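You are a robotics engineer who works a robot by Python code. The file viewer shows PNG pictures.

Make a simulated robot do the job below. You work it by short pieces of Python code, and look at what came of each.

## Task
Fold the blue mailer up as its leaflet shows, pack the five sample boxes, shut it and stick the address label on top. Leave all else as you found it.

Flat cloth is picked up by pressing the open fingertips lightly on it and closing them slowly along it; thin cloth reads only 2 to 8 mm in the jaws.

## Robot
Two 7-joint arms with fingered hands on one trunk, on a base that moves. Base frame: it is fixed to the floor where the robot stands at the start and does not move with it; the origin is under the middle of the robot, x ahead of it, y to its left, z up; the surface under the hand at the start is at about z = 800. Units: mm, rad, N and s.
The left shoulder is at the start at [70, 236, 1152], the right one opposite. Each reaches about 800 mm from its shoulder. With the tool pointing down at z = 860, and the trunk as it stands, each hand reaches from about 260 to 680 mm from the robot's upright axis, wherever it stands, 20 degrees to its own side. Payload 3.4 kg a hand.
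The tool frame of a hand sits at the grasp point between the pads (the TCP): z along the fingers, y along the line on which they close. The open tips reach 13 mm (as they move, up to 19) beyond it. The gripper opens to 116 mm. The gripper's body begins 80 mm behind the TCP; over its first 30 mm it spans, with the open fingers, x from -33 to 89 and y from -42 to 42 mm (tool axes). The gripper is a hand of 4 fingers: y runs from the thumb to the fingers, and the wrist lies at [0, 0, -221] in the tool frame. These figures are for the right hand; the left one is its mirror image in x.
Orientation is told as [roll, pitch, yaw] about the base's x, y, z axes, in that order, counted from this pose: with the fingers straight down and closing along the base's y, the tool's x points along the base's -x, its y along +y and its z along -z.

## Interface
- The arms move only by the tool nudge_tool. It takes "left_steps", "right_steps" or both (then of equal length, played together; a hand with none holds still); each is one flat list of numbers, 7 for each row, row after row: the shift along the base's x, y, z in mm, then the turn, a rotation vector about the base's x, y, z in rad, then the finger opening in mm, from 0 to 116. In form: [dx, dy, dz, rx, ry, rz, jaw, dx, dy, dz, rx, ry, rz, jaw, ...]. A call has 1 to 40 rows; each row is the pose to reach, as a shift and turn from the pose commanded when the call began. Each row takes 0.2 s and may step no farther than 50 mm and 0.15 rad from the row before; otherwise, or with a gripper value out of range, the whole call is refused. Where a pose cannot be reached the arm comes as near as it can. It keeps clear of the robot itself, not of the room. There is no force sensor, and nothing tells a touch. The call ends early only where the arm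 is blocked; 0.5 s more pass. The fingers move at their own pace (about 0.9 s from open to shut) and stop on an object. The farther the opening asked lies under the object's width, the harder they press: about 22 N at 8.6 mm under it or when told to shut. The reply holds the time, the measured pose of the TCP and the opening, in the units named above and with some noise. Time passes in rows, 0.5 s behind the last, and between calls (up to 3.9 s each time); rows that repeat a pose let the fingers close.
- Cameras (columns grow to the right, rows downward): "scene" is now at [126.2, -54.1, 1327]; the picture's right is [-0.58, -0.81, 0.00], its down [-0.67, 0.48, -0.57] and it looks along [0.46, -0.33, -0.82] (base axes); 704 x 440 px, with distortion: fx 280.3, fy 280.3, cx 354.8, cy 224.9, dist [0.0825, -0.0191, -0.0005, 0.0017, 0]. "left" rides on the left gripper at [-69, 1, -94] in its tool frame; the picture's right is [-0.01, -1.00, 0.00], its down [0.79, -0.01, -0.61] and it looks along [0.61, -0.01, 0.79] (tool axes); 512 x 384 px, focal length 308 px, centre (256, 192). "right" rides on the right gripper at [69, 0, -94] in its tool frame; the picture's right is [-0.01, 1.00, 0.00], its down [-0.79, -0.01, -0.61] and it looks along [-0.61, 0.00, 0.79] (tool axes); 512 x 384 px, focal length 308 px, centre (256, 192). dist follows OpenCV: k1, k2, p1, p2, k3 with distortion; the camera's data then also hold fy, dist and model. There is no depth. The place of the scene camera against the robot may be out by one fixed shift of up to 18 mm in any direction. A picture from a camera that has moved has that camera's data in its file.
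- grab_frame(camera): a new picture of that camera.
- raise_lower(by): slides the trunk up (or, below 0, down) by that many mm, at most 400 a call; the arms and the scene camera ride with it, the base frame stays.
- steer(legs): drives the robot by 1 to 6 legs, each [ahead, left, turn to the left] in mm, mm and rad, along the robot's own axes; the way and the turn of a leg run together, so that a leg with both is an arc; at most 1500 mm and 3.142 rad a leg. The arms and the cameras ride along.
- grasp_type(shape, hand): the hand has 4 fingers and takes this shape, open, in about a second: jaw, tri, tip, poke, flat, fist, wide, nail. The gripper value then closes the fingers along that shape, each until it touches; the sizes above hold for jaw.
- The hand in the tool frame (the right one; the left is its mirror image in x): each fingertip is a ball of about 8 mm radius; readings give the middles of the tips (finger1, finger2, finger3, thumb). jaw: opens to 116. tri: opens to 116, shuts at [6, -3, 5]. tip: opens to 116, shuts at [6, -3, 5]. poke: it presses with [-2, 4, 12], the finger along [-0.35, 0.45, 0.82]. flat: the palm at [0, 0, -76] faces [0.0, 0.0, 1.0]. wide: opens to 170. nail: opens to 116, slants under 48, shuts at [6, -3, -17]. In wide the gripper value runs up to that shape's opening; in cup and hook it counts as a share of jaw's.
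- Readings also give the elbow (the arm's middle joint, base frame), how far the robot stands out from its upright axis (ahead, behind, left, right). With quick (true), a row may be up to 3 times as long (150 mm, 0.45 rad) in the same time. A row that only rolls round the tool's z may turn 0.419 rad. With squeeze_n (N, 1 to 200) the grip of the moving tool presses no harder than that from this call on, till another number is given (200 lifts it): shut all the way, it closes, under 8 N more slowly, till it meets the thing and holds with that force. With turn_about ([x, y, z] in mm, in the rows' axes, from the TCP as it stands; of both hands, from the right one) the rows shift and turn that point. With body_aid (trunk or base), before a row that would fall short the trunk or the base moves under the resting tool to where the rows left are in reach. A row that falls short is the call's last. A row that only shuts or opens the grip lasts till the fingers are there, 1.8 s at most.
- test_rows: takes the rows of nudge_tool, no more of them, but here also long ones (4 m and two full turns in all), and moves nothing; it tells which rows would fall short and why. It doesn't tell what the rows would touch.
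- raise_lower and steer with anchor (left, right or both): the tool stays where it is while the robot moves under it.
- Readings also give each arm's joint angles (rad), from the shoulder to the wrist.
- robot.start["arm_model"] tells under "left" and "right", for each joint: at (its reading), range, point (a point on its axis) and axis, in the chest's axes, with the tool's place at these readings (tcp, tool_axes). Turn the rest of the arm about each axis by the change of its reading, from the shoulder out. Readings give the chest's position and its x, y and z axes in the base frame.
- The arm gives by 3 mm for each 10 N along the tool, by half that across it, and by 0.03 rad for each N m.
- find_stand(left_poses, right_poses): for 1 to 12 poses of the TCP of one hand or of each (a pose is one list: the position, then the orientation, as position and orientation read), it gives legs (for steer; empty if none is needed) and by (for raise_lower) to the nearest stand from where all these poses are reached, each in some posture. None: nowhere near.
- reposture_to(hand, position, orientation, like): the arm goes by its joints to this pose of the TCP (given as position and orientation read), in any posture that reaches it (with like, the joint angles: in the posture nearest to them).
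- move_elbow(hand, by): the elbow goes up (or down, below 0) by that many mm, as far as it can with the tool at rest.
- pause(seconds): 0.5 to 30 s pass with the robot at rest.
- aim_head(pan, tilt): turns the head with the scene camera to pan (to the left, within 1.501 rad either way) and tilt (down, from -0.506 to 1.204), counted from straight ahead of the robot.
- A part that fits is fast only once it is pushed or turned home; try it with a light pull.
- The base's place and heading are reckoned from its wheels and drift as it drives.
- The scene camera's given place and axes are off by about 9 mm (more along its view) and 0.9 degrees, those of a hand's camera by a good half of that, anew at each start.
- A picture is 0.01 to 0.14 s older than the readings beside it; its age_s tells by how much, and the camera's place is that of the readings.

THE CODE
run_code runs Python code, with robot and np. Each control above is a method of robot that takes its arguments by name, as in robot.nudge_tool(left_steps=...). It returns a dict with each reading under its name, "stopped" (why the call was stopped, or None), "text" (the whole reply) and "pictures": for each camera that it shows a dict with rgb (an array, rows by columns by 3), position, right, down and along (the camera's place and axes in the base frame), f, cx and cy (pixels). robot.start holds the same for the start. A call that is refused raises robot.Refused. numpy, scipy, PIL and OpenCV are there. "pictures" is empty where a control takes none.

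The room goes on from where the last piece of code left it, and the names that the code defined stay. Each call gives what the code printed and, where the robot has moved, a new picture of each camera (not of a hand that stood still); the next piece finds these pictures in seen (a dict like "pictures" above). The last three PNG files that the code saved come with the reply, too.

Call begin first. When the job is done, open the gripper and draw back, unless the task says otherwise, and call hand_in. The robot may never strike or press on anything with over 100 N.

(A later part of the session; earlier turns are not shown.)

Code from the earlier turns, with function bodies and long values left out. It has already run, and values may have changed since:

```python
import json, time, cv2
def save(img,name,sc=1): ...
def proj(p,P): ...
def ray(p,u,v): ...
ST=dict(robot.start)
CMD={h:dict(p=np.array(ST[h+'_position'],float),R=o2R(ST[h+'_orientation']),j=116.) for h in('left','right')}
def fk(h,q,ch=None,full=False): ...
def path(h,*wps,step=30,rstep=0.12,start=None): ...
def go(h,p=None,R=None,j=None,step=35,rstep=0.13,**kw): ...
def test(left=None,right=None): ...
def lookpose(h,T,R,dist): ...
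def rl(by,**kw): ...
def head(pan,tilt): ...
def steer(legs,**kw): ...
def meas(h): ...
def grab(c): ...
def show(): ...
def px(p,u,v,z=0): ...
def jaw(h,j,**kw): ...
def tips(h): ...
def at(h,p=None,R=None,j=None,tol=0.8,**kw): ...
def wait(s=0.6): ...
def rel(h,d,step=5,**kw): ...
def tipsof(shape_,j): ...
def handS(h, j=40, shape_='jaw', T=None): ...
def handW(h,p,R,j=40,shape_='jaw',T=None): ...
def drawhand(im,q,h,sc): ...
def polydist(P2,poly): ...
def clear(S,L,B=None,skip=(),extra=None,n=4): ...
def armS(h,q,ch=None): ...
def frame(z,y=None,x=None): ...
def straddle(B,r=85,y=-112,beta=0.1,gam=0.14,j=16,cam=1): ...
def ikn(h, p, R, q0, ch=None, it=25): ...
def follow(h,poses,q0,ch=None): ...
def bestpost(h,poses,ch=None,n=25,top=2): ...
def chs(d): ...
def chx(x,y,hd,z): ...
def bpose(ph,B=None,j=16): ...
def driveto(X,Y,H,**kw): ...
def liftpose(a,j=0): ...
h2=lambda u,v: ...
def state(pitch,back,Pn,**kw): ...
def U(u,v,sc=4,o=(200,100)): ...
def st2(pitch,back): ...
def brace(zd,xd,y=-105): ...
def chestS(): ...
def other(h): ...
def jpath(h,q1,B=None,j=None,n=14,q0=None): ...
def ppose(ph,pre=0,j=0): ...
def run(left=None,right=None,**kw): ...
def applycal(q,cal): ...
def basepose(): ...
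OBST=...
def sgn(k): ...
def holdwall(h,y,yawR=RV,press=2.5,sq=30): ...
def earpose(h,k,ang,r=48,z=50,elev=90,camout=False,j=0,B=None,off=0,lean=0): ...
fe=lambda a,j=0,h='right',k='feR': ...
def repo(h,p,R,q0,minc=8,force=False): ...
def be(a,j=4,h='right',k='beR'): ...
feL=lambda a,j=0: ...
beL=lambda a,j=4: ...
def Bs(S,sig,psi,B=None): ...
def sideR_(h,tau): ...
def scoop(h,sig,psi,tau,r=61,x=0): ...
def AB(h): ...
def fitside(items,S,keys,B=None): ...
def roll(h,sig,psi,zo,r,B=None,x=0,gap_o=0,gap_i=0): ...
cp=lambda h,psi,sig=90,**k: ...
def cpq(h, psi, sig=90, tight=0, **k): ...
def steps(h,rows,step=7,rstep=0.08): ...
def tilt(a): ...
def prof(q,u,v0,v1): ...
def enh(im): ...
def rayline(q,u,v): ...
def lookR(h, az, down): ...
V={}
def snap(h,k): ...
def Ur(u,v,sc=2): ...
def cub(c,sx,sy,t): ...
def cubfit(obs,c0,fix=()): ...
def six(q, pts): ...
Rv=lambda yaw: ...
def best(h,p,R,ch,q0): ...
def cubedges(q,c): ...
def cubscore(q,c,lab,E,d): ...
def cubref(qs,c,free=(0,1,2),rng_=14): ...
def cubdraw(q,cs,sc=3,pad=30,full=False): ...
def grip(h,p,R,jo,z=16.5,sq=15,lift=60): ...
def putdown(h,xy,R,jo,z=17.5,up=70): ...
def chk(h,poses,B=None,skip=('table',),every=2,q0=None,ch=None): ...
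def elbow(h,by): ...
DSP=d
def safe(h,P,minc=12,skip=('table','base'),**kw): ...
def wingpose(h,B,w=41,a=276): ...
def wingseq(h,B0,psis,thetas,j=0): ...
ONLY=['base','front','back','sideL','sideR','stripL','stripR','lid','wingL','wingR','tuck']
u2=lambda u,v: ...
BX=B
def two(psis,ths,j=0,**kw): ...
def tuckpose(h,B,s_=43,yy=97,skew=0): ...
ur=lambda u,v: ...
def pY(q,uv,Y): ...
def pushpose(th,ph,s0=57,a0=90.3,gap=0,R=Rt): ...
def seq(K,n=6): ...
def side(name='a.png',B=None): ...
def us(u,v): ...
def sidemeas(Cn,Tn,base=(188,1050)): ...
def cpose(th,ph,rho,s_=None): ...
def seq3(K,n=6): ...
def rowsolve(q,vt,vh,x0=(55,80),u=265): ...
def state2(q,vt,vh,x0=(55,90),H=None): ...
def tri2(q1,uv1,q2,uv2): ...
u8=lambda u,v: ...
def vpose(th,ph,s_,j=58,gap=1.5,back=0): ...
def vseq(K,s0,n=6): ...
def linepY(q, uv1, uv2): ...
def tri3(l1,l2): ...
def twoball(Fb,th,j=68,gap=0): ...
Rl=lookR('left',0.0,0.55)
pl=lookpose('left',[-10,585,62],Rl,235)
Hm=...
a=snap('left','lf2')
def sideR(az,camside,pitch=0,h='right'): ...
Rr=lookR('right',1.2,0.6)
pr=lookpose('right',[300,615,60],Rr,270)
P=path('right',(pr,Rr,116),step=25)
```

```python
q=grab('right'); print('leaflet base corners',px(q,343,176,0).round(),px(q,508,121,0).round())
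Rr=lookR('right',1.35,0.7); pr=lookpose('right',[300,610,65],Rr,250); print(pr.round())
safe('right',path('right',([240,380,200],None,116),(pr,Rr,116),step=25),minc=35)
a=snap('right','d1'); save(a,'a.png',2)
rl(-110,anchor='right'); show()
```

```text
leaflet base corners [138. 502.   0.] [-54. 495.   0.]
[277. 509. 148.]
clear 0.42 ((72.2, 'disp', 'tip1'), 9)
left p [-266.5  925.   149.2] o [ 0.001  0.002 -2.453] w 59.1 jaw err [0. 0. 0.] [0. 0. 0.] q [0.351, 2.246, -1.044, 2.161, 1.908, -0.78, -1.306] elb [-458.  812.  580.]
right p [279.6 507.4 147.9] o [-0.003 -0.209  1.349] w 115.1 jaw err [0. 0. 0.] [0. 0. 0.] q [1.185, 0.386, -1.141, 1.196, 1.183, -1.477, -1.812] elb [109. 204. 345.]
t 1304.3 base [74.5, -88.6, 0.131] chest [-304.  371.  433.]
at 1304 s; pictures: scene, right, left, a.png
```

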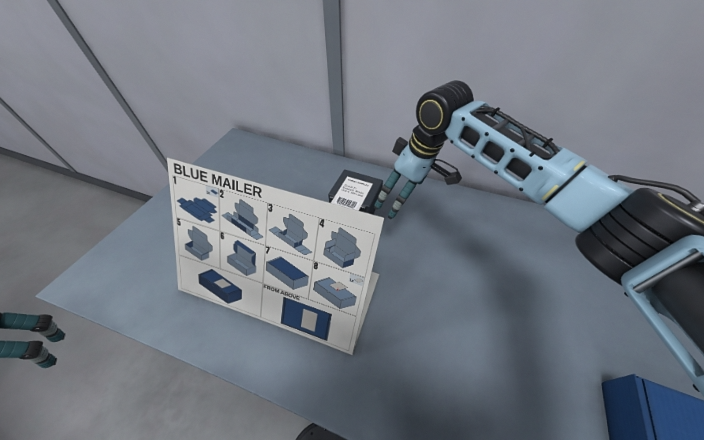

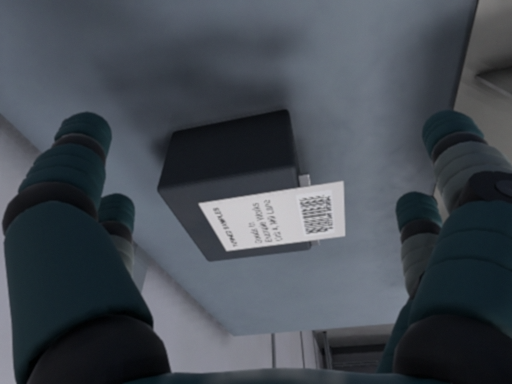

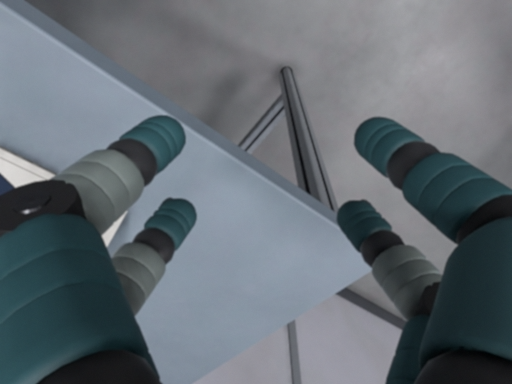

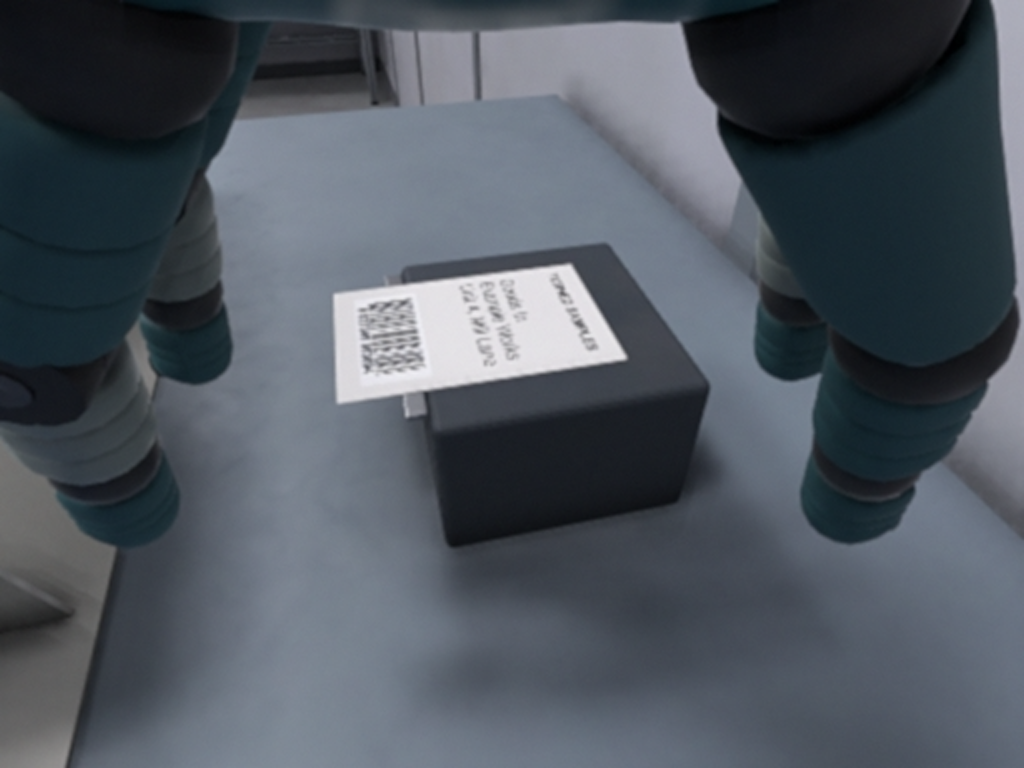

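```python
OBST['leaflet'][1][:]=[-54,497,0]
OBST['leafbase']=(np.eye(3),np.array([0,0,3.]),[(-54,497),(140,502),(140,930),(-54,930)])
q=V['d1']
d,e=cubfit(six(q,[(401,268),(608,242),(709,385),(434,434),(449,548),(680,500)]),DSP+[-9,20,0,0,0,0]); print(d.round(2),e); DSP=d
LC=np.array([px(q,*Ur(u,v),d[5]+0.7) for u,v in[(333,294),(571,264),(628,360),(337,404)]]); print(LC.round(1),np.linalg.norm(LC-np.roll(LC,1,0),axis=1).round(1))
print('bar',[px(q,*Ur(u,v),d[5]-1).round(1) for u,v in[(406,416),(424,414),(386,277)]])
OBST['disp']=(np.eye(3),np.array([0,0,d[5]-1]),[tuple(cub(d,a,b,0)[:2]) for a,b in[(-1,-1),(1.15,-1),(1.15,1),(-1,1)]])
ex=(LC[1]+LC[2]-LC[0]-LC[3]); ex/=np.linalg.norm(ex); ey=np.cross([0,0,1],ex); F0=(LC[0]+LC[3])/2; lyaw=np.arctan2(ex[1],ex[0]); print(F0,lyaw)
for cs in(1,-1):
    R=sideR(lyaw+np.radians(82),cs); G=F0+11*ex+19*cs*R[:,0]-5*R[:,2]
    P=path('right',([270,450,150],None,60),(G-130*R[:,2]+[0,0,40],R,40),(G-90*R[:,2],None,None),(G,None,None),step=25,rstep=0.1)
    m,Q=follow('right',P,ST['right_joint angles']); print(cs,m,Q[-1].round(2),chk('right',P,skip=(),every=1)); print(test(right=P[1::2])[:150])
```

```text
[325.9  640.95   3.15 109.49 118.44  71.81] 1.2248706724432168
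[[237.2 682.   72.5]
 [354.8 683.   72.5]
 [354.7 604.   72.5]
 [237.6 604.   72.5]] [ 78.  117.5  79.  117.1]
bar [array([262.4, 593.4,  70.8]), array([269.1, 592.9,  70.8]), array([262.8, 694.5,  70.8])]
[237.438 642.985  72.512] 0.00415958819548348
1 0.4274702637228465 [ 0.5   0.03 -0.48  0.76  2.22 -0.79 -2.09] (0.43, [((11.0, 'table', 'prox2'), 25), ((11.0, 'table', 'prox2'), 26)])
every row is in reach
right fingertips at the last pose, as now bent (base frame): [[645.0, 50.0, 939.0], [681.0, 36.0, 939.0], [681.0, 36.0, 807.0], 
-1 0.5149589380731829 [ 0.7   0.21 -1.17  0.76  0.01  0.68 -2.43] (0.51, [((11.0, 'table', 'prox0'), 26), ((11.0, 'table', 'prox0'), 27)])
every row is in reach
right fingertips at the last pose, as now bent (base frame): [[672.0, 14.0, 807.0], [637.0, 30.0, 807.0], [637.0, 30.0, 939.0],
at 1304 s; pictures: scene
```

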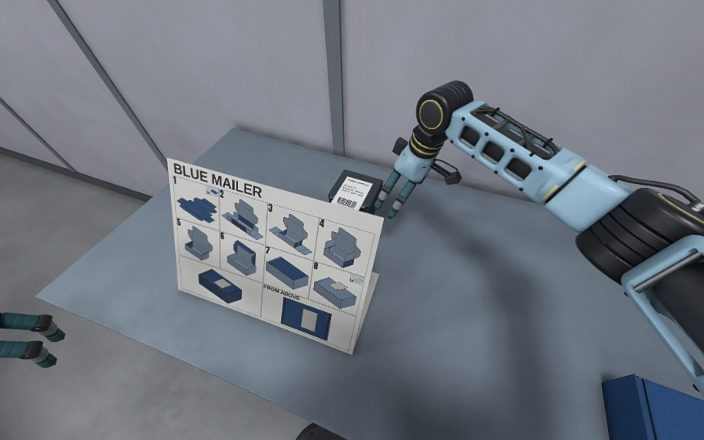

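```python
R=sideR(lyaw+np.radians(82),1); G=F0+11*ex+19*R[:,0]-5*R[:,2]; RLb=R
P=path('right',([270,450,150],None,60),(G-130*R[:,2]+[0,0,40],R,26),(G-100*R[:,2]+[0,0,3],None,None),(G-70*R[:,2],None,None),step=20,rstep=0.1)
safe('right',P,minc=10,skip=()); at('right',G-70*R[:,2],R); show(); print(np.round(tips('right'),1).tolist())
snap('right','d2'); q=V['d2']; im=cv2.resize(enh(q['rgb']),None,fx=2,fy=2,interpolation=cv2.INTER_CUBIC)
for p_ in LC: u,v=(proj(q,p_)+.5)*2-.5; cv2.circle(im,(int(u),int(v)),3,(255,0,255),-1)
save(np.rot90(im,1).copy(),'a.png')
```

```text
clear 0.51 ((14.6, 'table', 'prox2'), 27)
left p [-266.6  924.9  148.8] o [ 0.001  0.002 -2.453] w 59.1 jaw err [-0.1 -0.1 -0.4] [0. 0. 0.] q [0.353, 2.248, -1.04, 2.159, 1.911, -0.785, -1.306] elb [-459.  808.  578.]
right p [220.  571.6  73.3] o [ 1.573  0.    -0.142] w 25.8 jaw err [0.6 0.3 0.8] [ 0.002 -0.    -0.007] q [0.293, 0.211, -0.442, 1.101, 2.182, -0.778, -1.965] elb [-37. 174. 181.]
t 1311.2 base [74.5, -88.6, 0.131] chest [-305.  370.  432.]
[[201.9, 579.0, 94.8], [239.2, 573.7, 93.7], [239.7, 573.9, 52.1], [201.8, 579.5, 51.9]]
at 1312 s; pictures: scene, right, a.png
```

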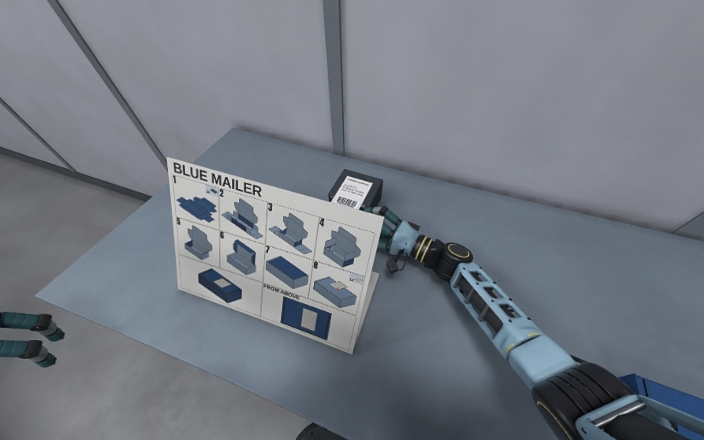

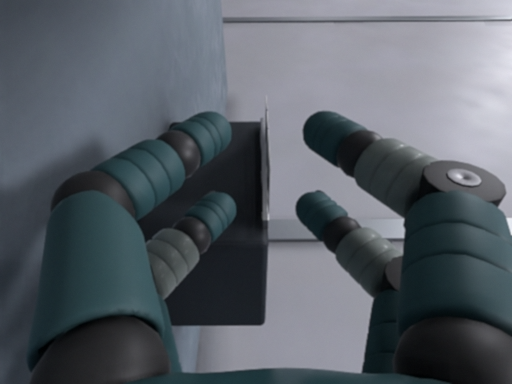

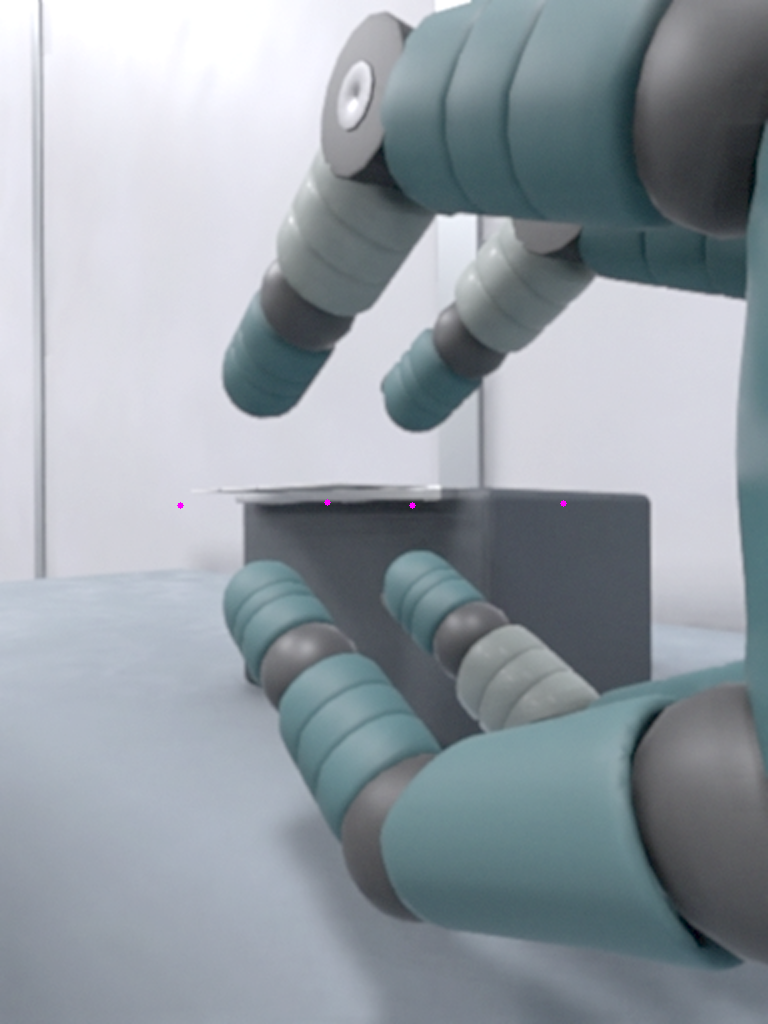

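```python
rel('right',40*R[:,2],step=8); snap('right','d3'); save(np.rot90(enh(V['d3']['rgb']),1).copy(),'b.png',2)
rel('right',28*R[:,2],step=7); snap('right','d4'); save(np.rot90(enh(V['d4']['rgb']),1).copy(),'a.png',2); print(np.round(tips('right'),1).tolist())
rl(100,anchor='right') if False else None
s=grab('scene'); save(cv2.resize(s['rgb'][150:260,310:450],None,fx=7,fy=7,interpolation=cv2.INTER_CUBIC),'s.png')
```

```text
[[211.1, 646.8, 93.8], [248.4, 641.5, 92.7], [248.8, 641.7, 51.1], [211.0, 647.3, 50.9]]
at 1316 s; pictures: scene, right, b.png, a.png, s.png
```

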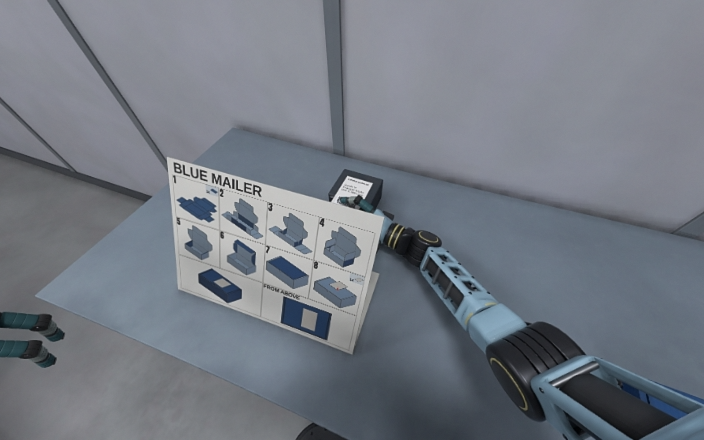

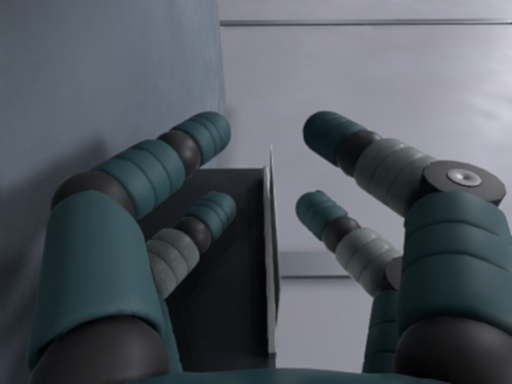

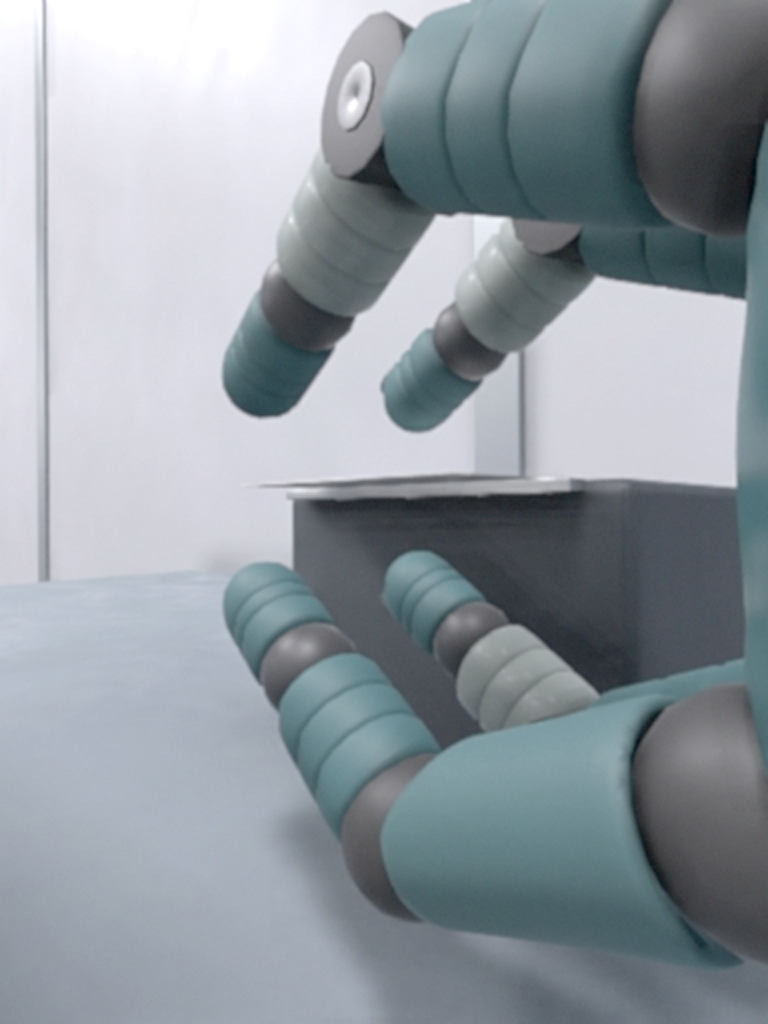

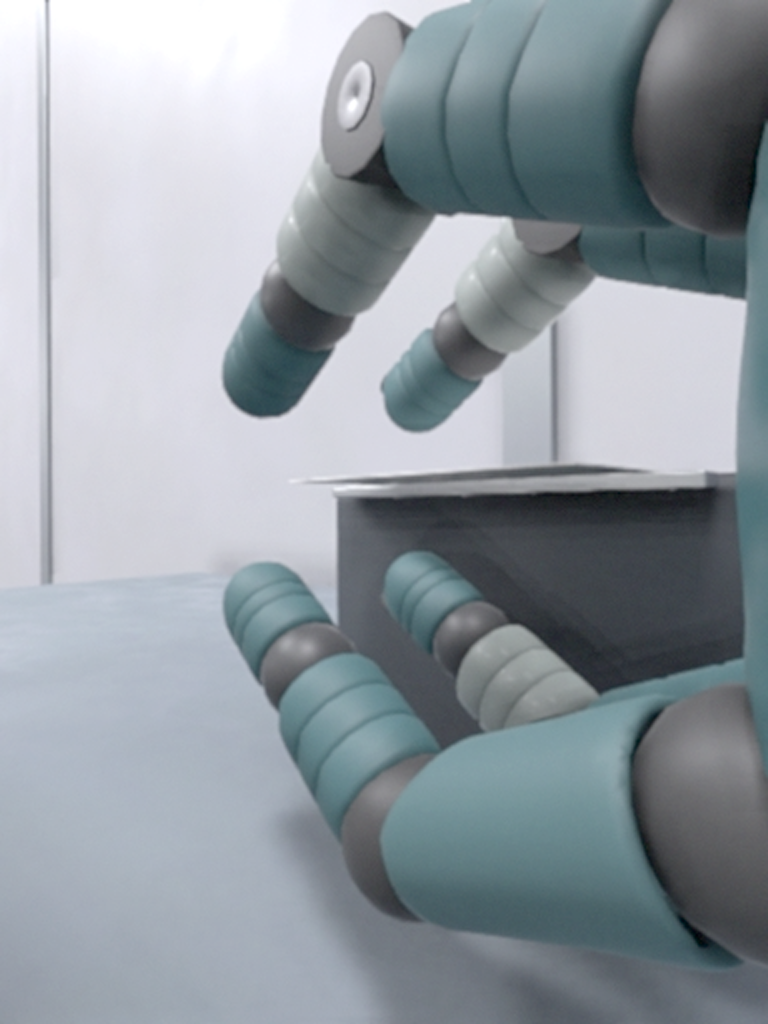

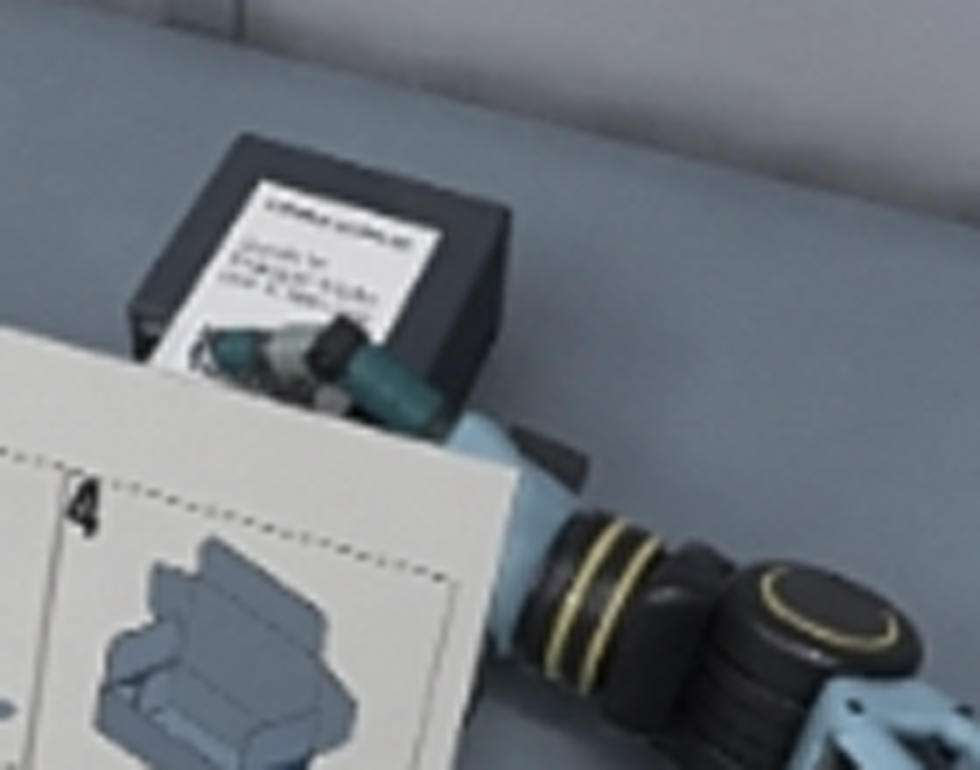

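```python
def u1(c,r): return ((1023-r+0.5)/2-0.5,(c+0.5)/2-0.5)
def tri(obs):
    A=np.zeros((3,3));b=np.zeros(3)
    for q,uv in obs:
        d=ray(q,*uv); d=d/np.linalg.norm(d); M=np.eye(3)-np.outer(d,d); A+=M; b+=M@q['position']
    return np.linalg.solve(A,b)
d1=V['d1']
print('far front',tri([(V['d2'],u1(191,491)),(V['d3'],u1(247,485)),(V['d4'],u1(289,481)),(d1,Ur(333,294))]).round(1))
print('near front',tri([(V['d3'],u1(475,475)),(V['d4'],u1(580,464)),(d1,Ur(337,404))]).round(1))
print('bar near',tri([(V['d2'],u1(425,492)),(V['d3'],u1(570,485)),(V['d4'],u1(703,481)),(d1,Ur(406,416))]).round(1))
print('tips proj',proj(V['d4'],np.array(tips('right'))).round(1),'seen',np.round([u1(262,375),u1(417,396),u1(417,587),u1(262,603)],1))
```

```text
far front [238.2 673.7  77.2]
near front [239.3 596.7  77.4]
bar near [261.4 588.2  75. ]
tips proj [[323.5 126.4]
 [310.3 205.7]
 [216.  206.6]
 [206.7 126. ]] seen [[323.8 130.8]
 [313.2 208.2]
 [217.8 208.2]
 [209.8 130.8]]
at 1316 s; pictures: none, as the robot has not moved
```

```python
rel('right',[0.3,-4,3.2],step=3); go('right',j=10); jaw('right',0,squeeze_n=15); wait(0.5); print(np.round(tips('right'),1).tolist())
snap('right','d5'); save(np.rot90(enh(V['d5']['rgb']),1).copy(),'b.png',1.5); PG=(meas('right'),np.array(tips('right')))
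rel('right',[-1,0,10],step=2); snap('right','d6'); save(np.rot90(enh(V['d6']['rgb']),1).copy(),'a.png',1.5); print(np.round(tips('right'),1).tolist())
s=grab('scene'); save(cv2.resize(s['rgb'][150:260,310:450],None,fx=7,fy=7,interpolation=cv2.INTER_CUBIC),'s.png')
```

```text
[[212.7, 642.5, 80.6], [250.0, 637.5, 79.3], [249.6, 637.7, 68.7], [212.4, 642.1, 69.6]]
[[211.2, 641.7, 90.0], [248.5, 636.7, 88.7], [248.1, 636.8, 78.1], [210.8, 641.3, 79.0]]
at 1322 s; pictures: scene, right, b.png, a.png, s.png
```

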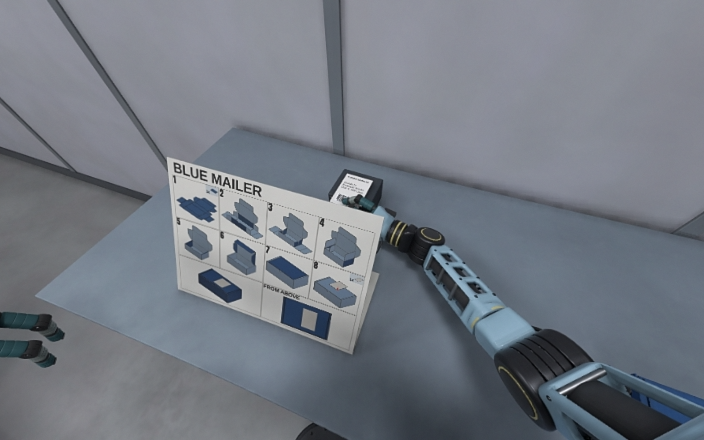

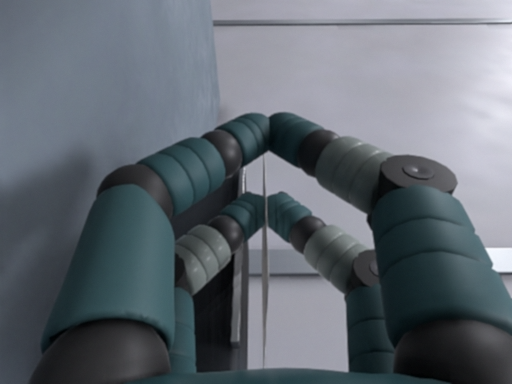

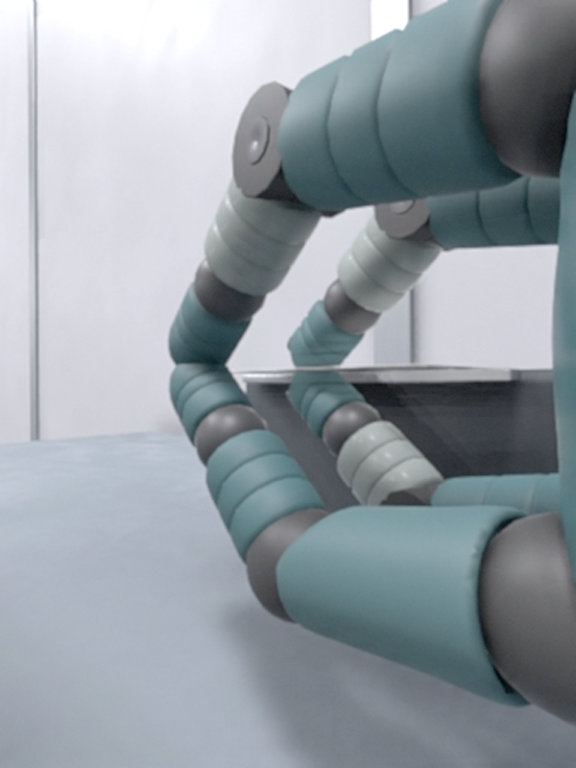

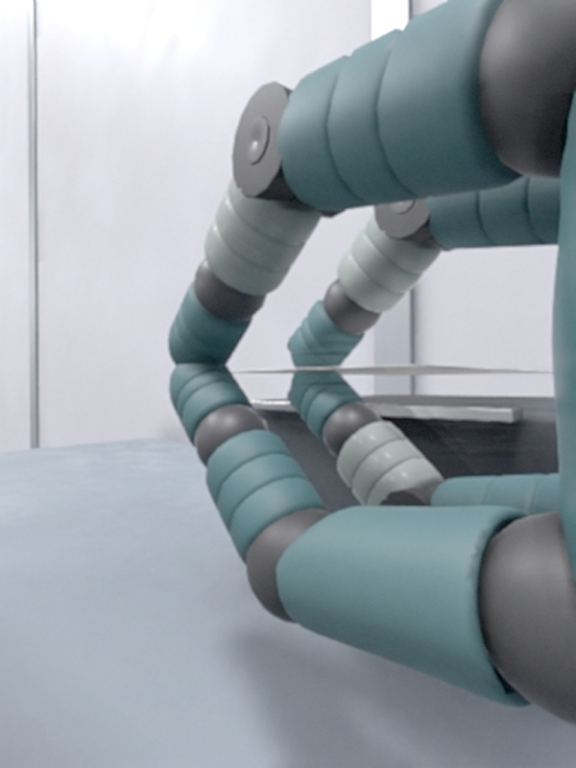

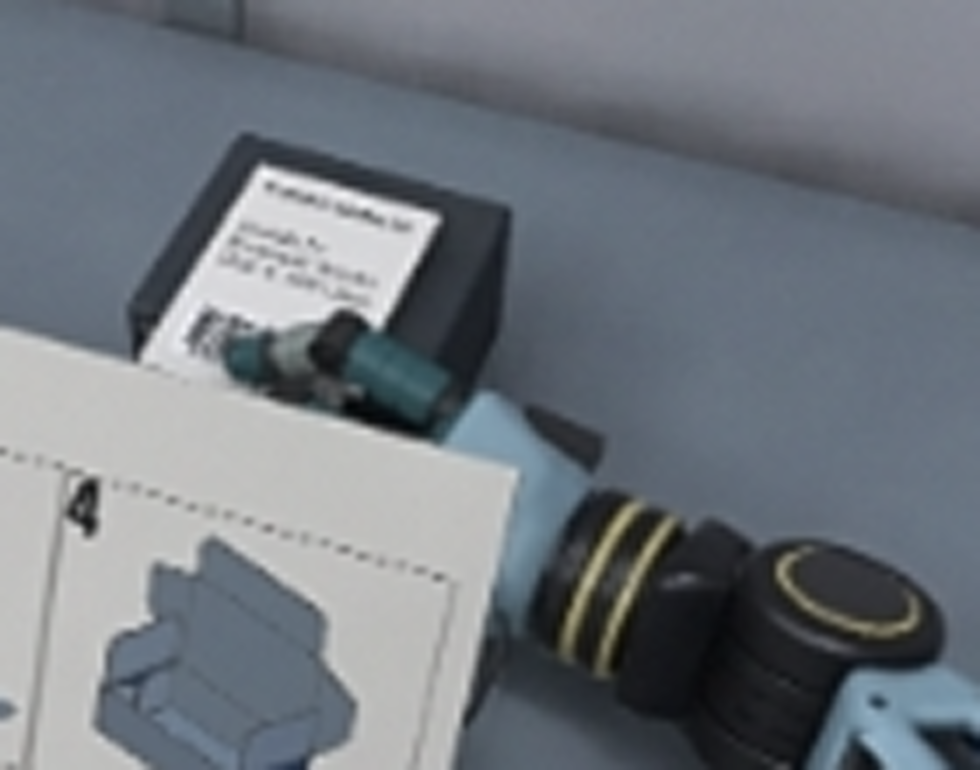

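```python
p=CMD['right']['p']
safe('right',path('right',(p+[5,-5,50],None,None),(p+[15,-140,70],None,None),([230,380,190],None,None),step=15),minc=10,skip=('table',))
snap('right','d7'); save(np.rot90(enh(V['d7']['rgb']),1).copy(),'a.png',1.5); show()
s=grab('scene'); save(s['rgb'],'s.png',2)
```

```text
(0.49, [((7.9, 'disp', 'dist2'), 0), ((8.2, 'disp', 'prox2'), 1)])
Traceback (most recent call last):
  File "code205", line 2, in <module>
    safe('right',path('right',(p+[5,-5,50],None,None),(p+[15,-140,70],None,None),([230,380,190],None,None),step=15),minc=10,skip=('table',))
    ~~~~^^^^^^^^^^^^^^^^^^^^^^^^^^^^^^^^^^^^^^^^^^^^^^^^^^^^^^^^^^^^^^^^^^^^^^^^^^^^^^^^^^^^^^^^^^^^^^^^^^^^^^^^^^^^^^^^^^^^^^^^^^^^^^^^^^^^
  File "code144", line 4, in safe
    if c[1][0][0][0]<minc: print(c); raise RuntimeError('too tight')
                                     ^^^^^^^^^^^^^^^^^^^^^^^^^^^^^^^
RuntimeError: too tight
at 1322 s; pictures: none, as the robot has not moved
```

```python
safe('right',path('right',(p+[-6,-10,30],None,None),(p+[-6,-30,60],None,None),(p+[15,-140,75],None,None),([230,380,190],None,None),step=15),minc=7,skip=('table',))
snap('right','d7'); save(np.rot90(enh(V['d7']['rgb']),1).copy(),'a.png',1.5); show()
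s=grab('scene'); save(s['rgb'],'s.png',2)
```

```text
clear 0.49 ((10.6, 'disp', 'dist2'), 0)
left p [-265.2  925.1  147.6] o [ 0.001  0.002 -2.453] w 59.1 jaw err [ 1.2  0.  -1.6] [0. 0. 0.] q [0.353, 2.246, -1.038, 2.159, 1.913, -0.787, -1.307] elb [-459.  808.  577.]
right p [231.2 379.4 191.1] o [ 1.573  0.    -0.142] w 0.0 jaw err [ 1.2 -0.6  1.1] [ 0.002 -0.    -0.007] q [-0.07, 0.764, -0.12, 1.7, 2.37, -0.853, -1.651] elb [-62.  12. 227.]
t 1327.2 base [74.5, -88.6, 0.131] chest [-305.  369.  431.]
at 1327 s; pictures: scene, right, a.png, s.png
```

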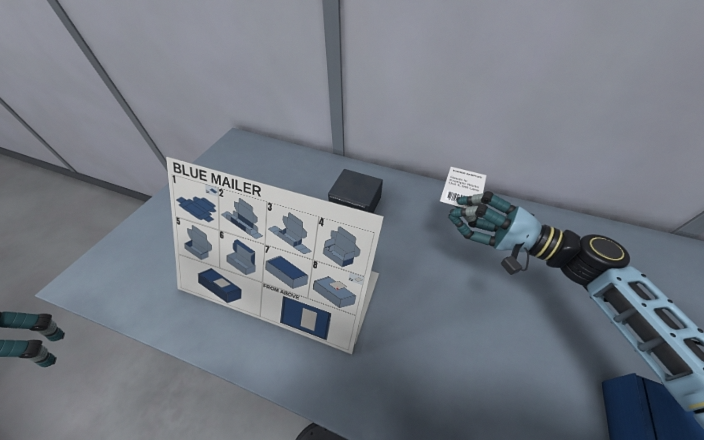

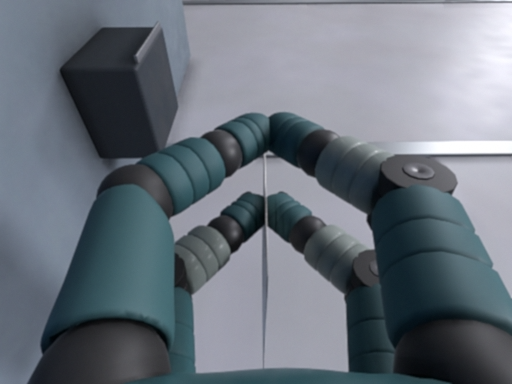

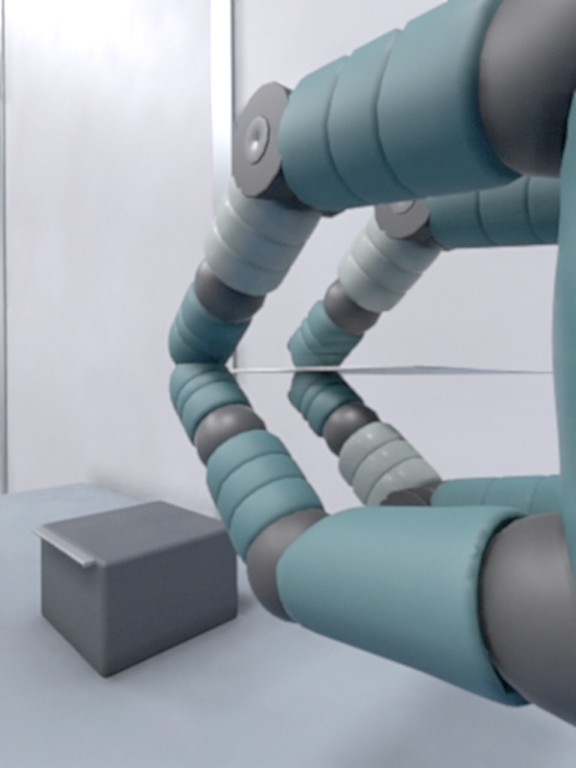

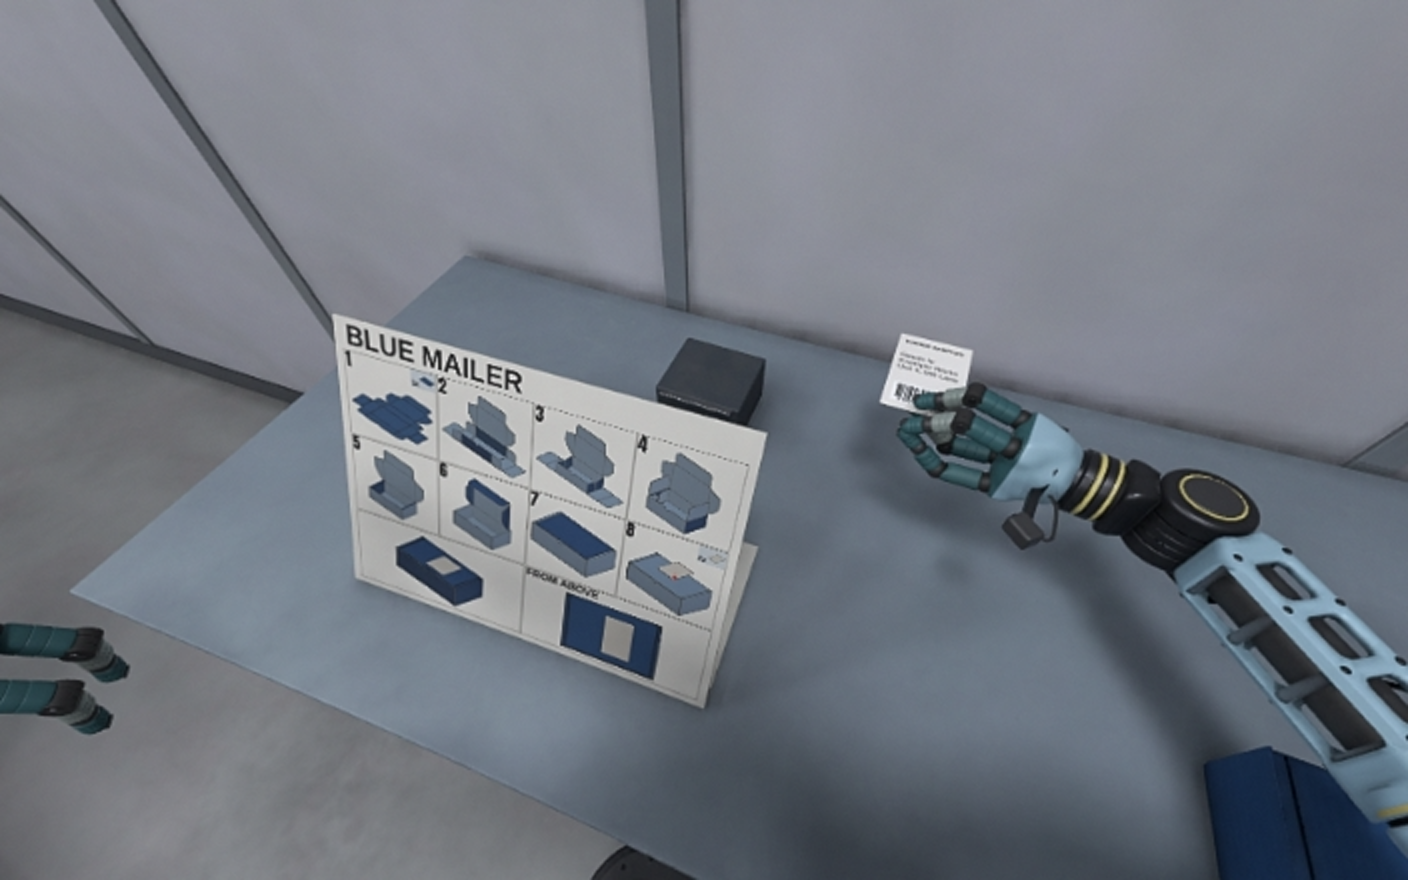

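```python
show()
```

```text
left p [-265.2  925.1  147.6] o [ 0.001  0.002 -2.453] w 59.1 jaw err [ 1.2  0.  -1.6] [0. 0. 0.] q [0.353, 2.246, -1.038, 2.159, 1.913, -0.787, -1.307] elb [-459.  808.  577.]
right p [231.2 379.4 191.1] o [ 1.573  0.    -0.142] w 0.0 jaw err [ 1.2 -0.6  1.1] [ 0.002 -0.    -0.007] q [-0.07, 0.764, -0.12, 1.7, 2.37, -0.853, -1.651] elb [-62.  12. 227.]
t 1327.2 base [74.5, -88.6, 0.131] chest [-305.  369.  431.]
at 1327 s; pictures: none, as the robot has not moved
```

```python
print(BX); print(OBST); print(ONLY)
q=grab('scene'); save(q['rgb'],'a.png',2)
q=grab('right'); save(np.rot90(q['rgb'],2).copy(),'b.png',2)
```

```text
{'x': 2.3, 'y': -87.3155, 'yaw': -0.0025, 'front': 90, 'back': 90, 'lid': 90, 'feR': 90, 'beR': 90, 'feL': 90, 'beL': 90, 'sideR': 90, 'stripR': 90.0, 'innerR': 90.0, 'sideL': 90, 'stripL': 90.0, 'innerL': 90.0, 'wingL': 90, 'wingR': 90, 'tuck': 90}
{'leaflet': (array([[ 0.   ,  0.505,  0.863],
       [ 1.   ,  0.   ,  0.   ],
       [ 0.   ,  0.863, -0.505]]), array([-54., 497.,   0.]), [(0, 0), (430, 0), (430, 305), (0, 305)]), 'table': (array([[1., 0., 0.],
       [0., 1., 0.],
       [0., 0., 1.]]), array([ 0.,  0., -1.]), [(-170, -262), (527, -262), (527, 1340), (-170, 1340)]), 'wall': (array([[0., 0., 1.],
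       [1., 0., 0.],
       [0., 1., 0.]]), array([539.,   0.,   0.]), [(-1500, -800), (1500, -800), (1500, 1200), (-1500, 1200)]), 'disp': (array([[1., 0., 0.],
       [0., 1., 0.],
       [0., 0., 1.]]), array([ 0.   ,  0.   , 70.812]), [(np.float64(380.11577740801425), np.float64(700.6507067085518)), (np.float64(262.4159077841836), np.float64(699.6058051901359)), (np.float64(263.4673168446052), np.float64(581.1729125663971)), (np.float64(381.16718646843583), np.float64(582.217814084813))]), 'leafbase': (array([[1., 0., 0.],
       [0., 1., 0.],
       [0., 0., 1.]]), array([0., 0., 3.]), [(-54, 497), (140, 502), (140, 930), (-54, 930)])}
['base', 'front', 'back', 'sideL', 'sideR', 'stripL', 'stripR', 'lid', 'wingL', 'wingR', 'tuck']
at 1327 s; pictures: a.png, b.png
```

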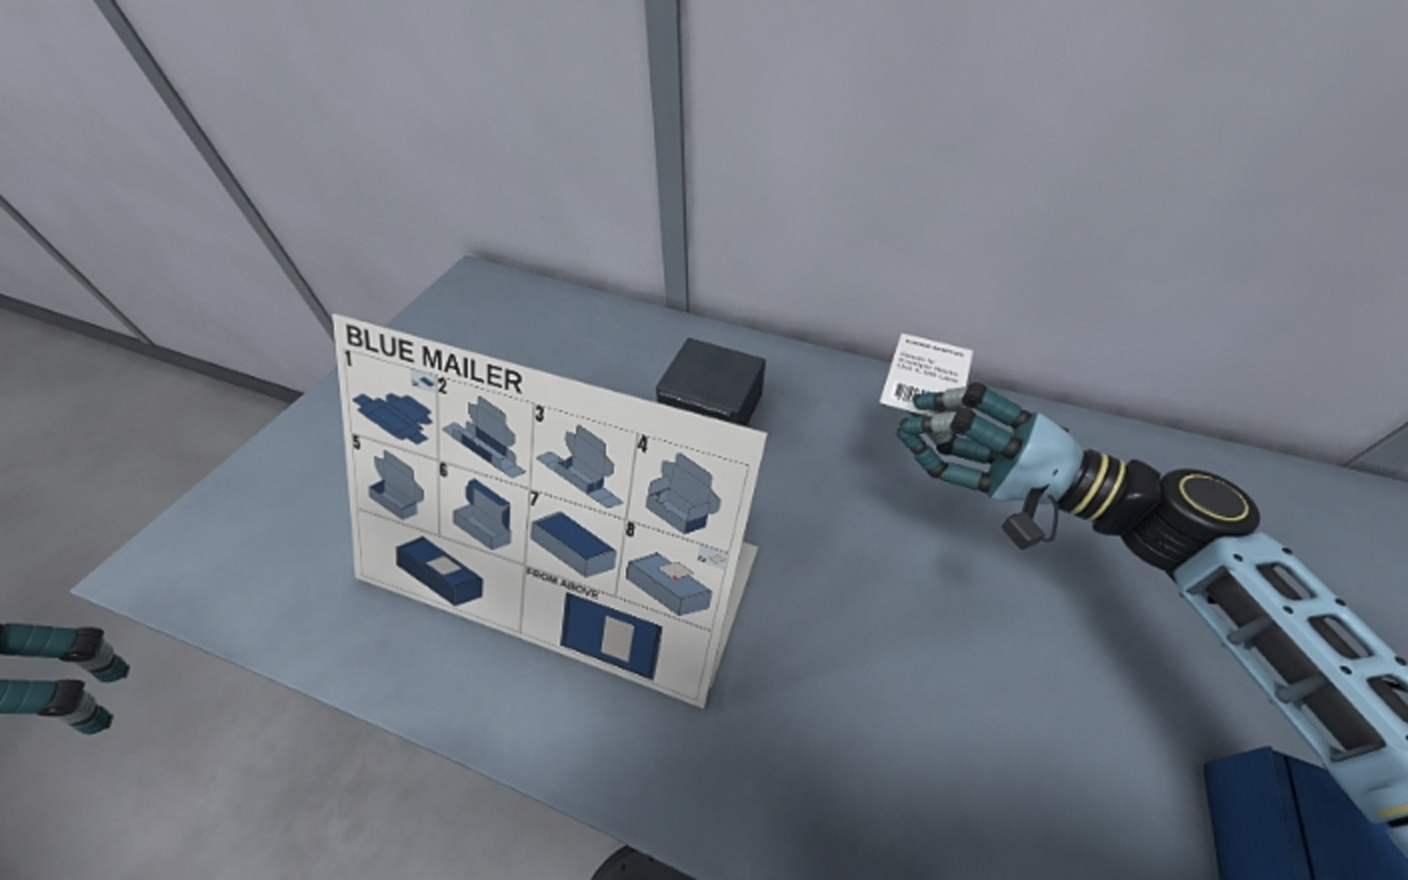

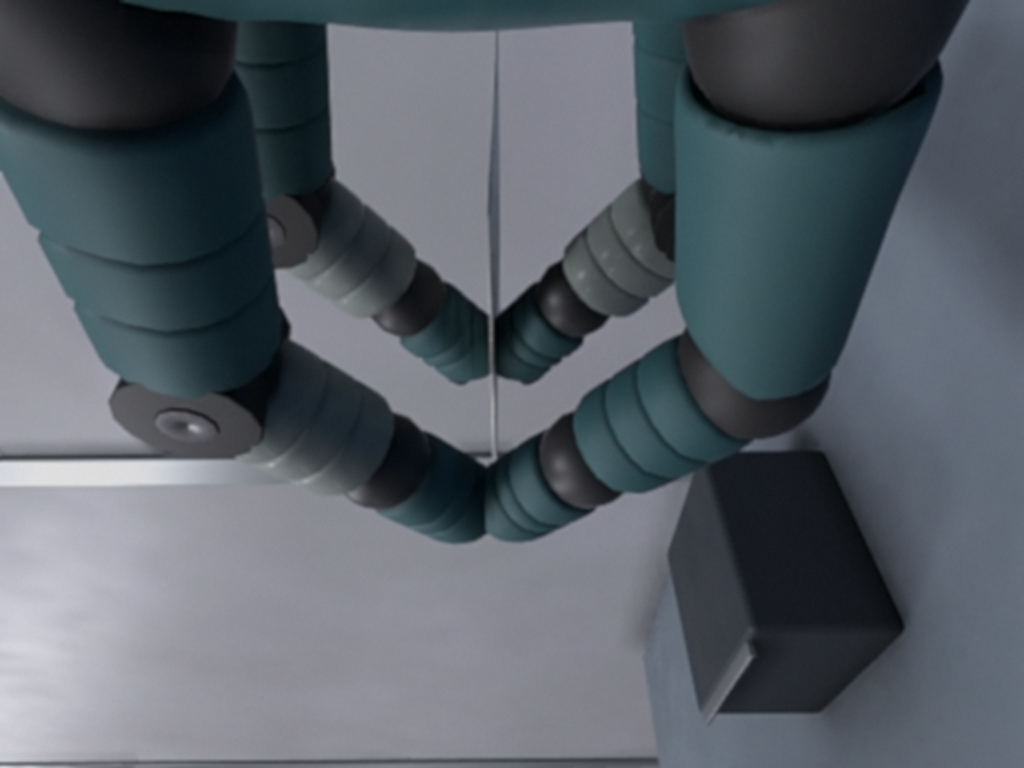

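```python
rl(110); show()
x,y,h=basepose()
steer([[-200.,0.,0.]]); print(basepose())
steer([[0.,0.,float(-basepose()[2])]]); print(basepose()); show()
```

```text
left p [-265.9  925.6  257.2] o [ 0.001  0.002 -2.453] w 59.1 jaw err [0. 0. 0.] [0. 0. 0.] q [0.354, 2.239, -1.04, 2.155, 1.906, -0.787, -1.304] elb [-460.  811.  690.]
right p [232.3 378.7 300.2] o [ 1.573  0.002 -0.14 ] w 0.0 jaw err [0. 0. 0.] [0. 0. 0.] q [-0.068, 0.768, -0.127, 1.695, 2.379, -0.853, -1.658] elb [-63.  11. 340.]
t 1329.0 base [74.5, -88.6, 0.131] chest [-305.  368.  540.]
(np.float64(-484.49948848313346), np.float64(291.9863396760353), 0.4)
(np.float64(-484.9302999654522), np.float64(291.66322751795036), -0.015000000000000013)
left p [-224.8  785.8  258.5] o [ 0.    -0.002 -2.868] w 59.1 jaw err [0. 0. 0.] [0. 0. 0.] q [0.356, 2.246, -1.042, 2.161, 1.908, -0.787, -1.304] elb [-447.  755.  687.]
right p [ 10.   85.9 300.9] o [ 1.572  0.    -0.559] w 0.0 jaw err [0. 0. 0.] [0. 0. 0.] q [-0.072, 0.771, -0.126, 1.702, 2.379, -0.85, -1.656] elb [-412. -134.  340.]
t 1333.2 base [-118.8, -113.7, -0.278] chest [-485.  292.  540.]
at 1333 s; pictures: scene, right, left
```

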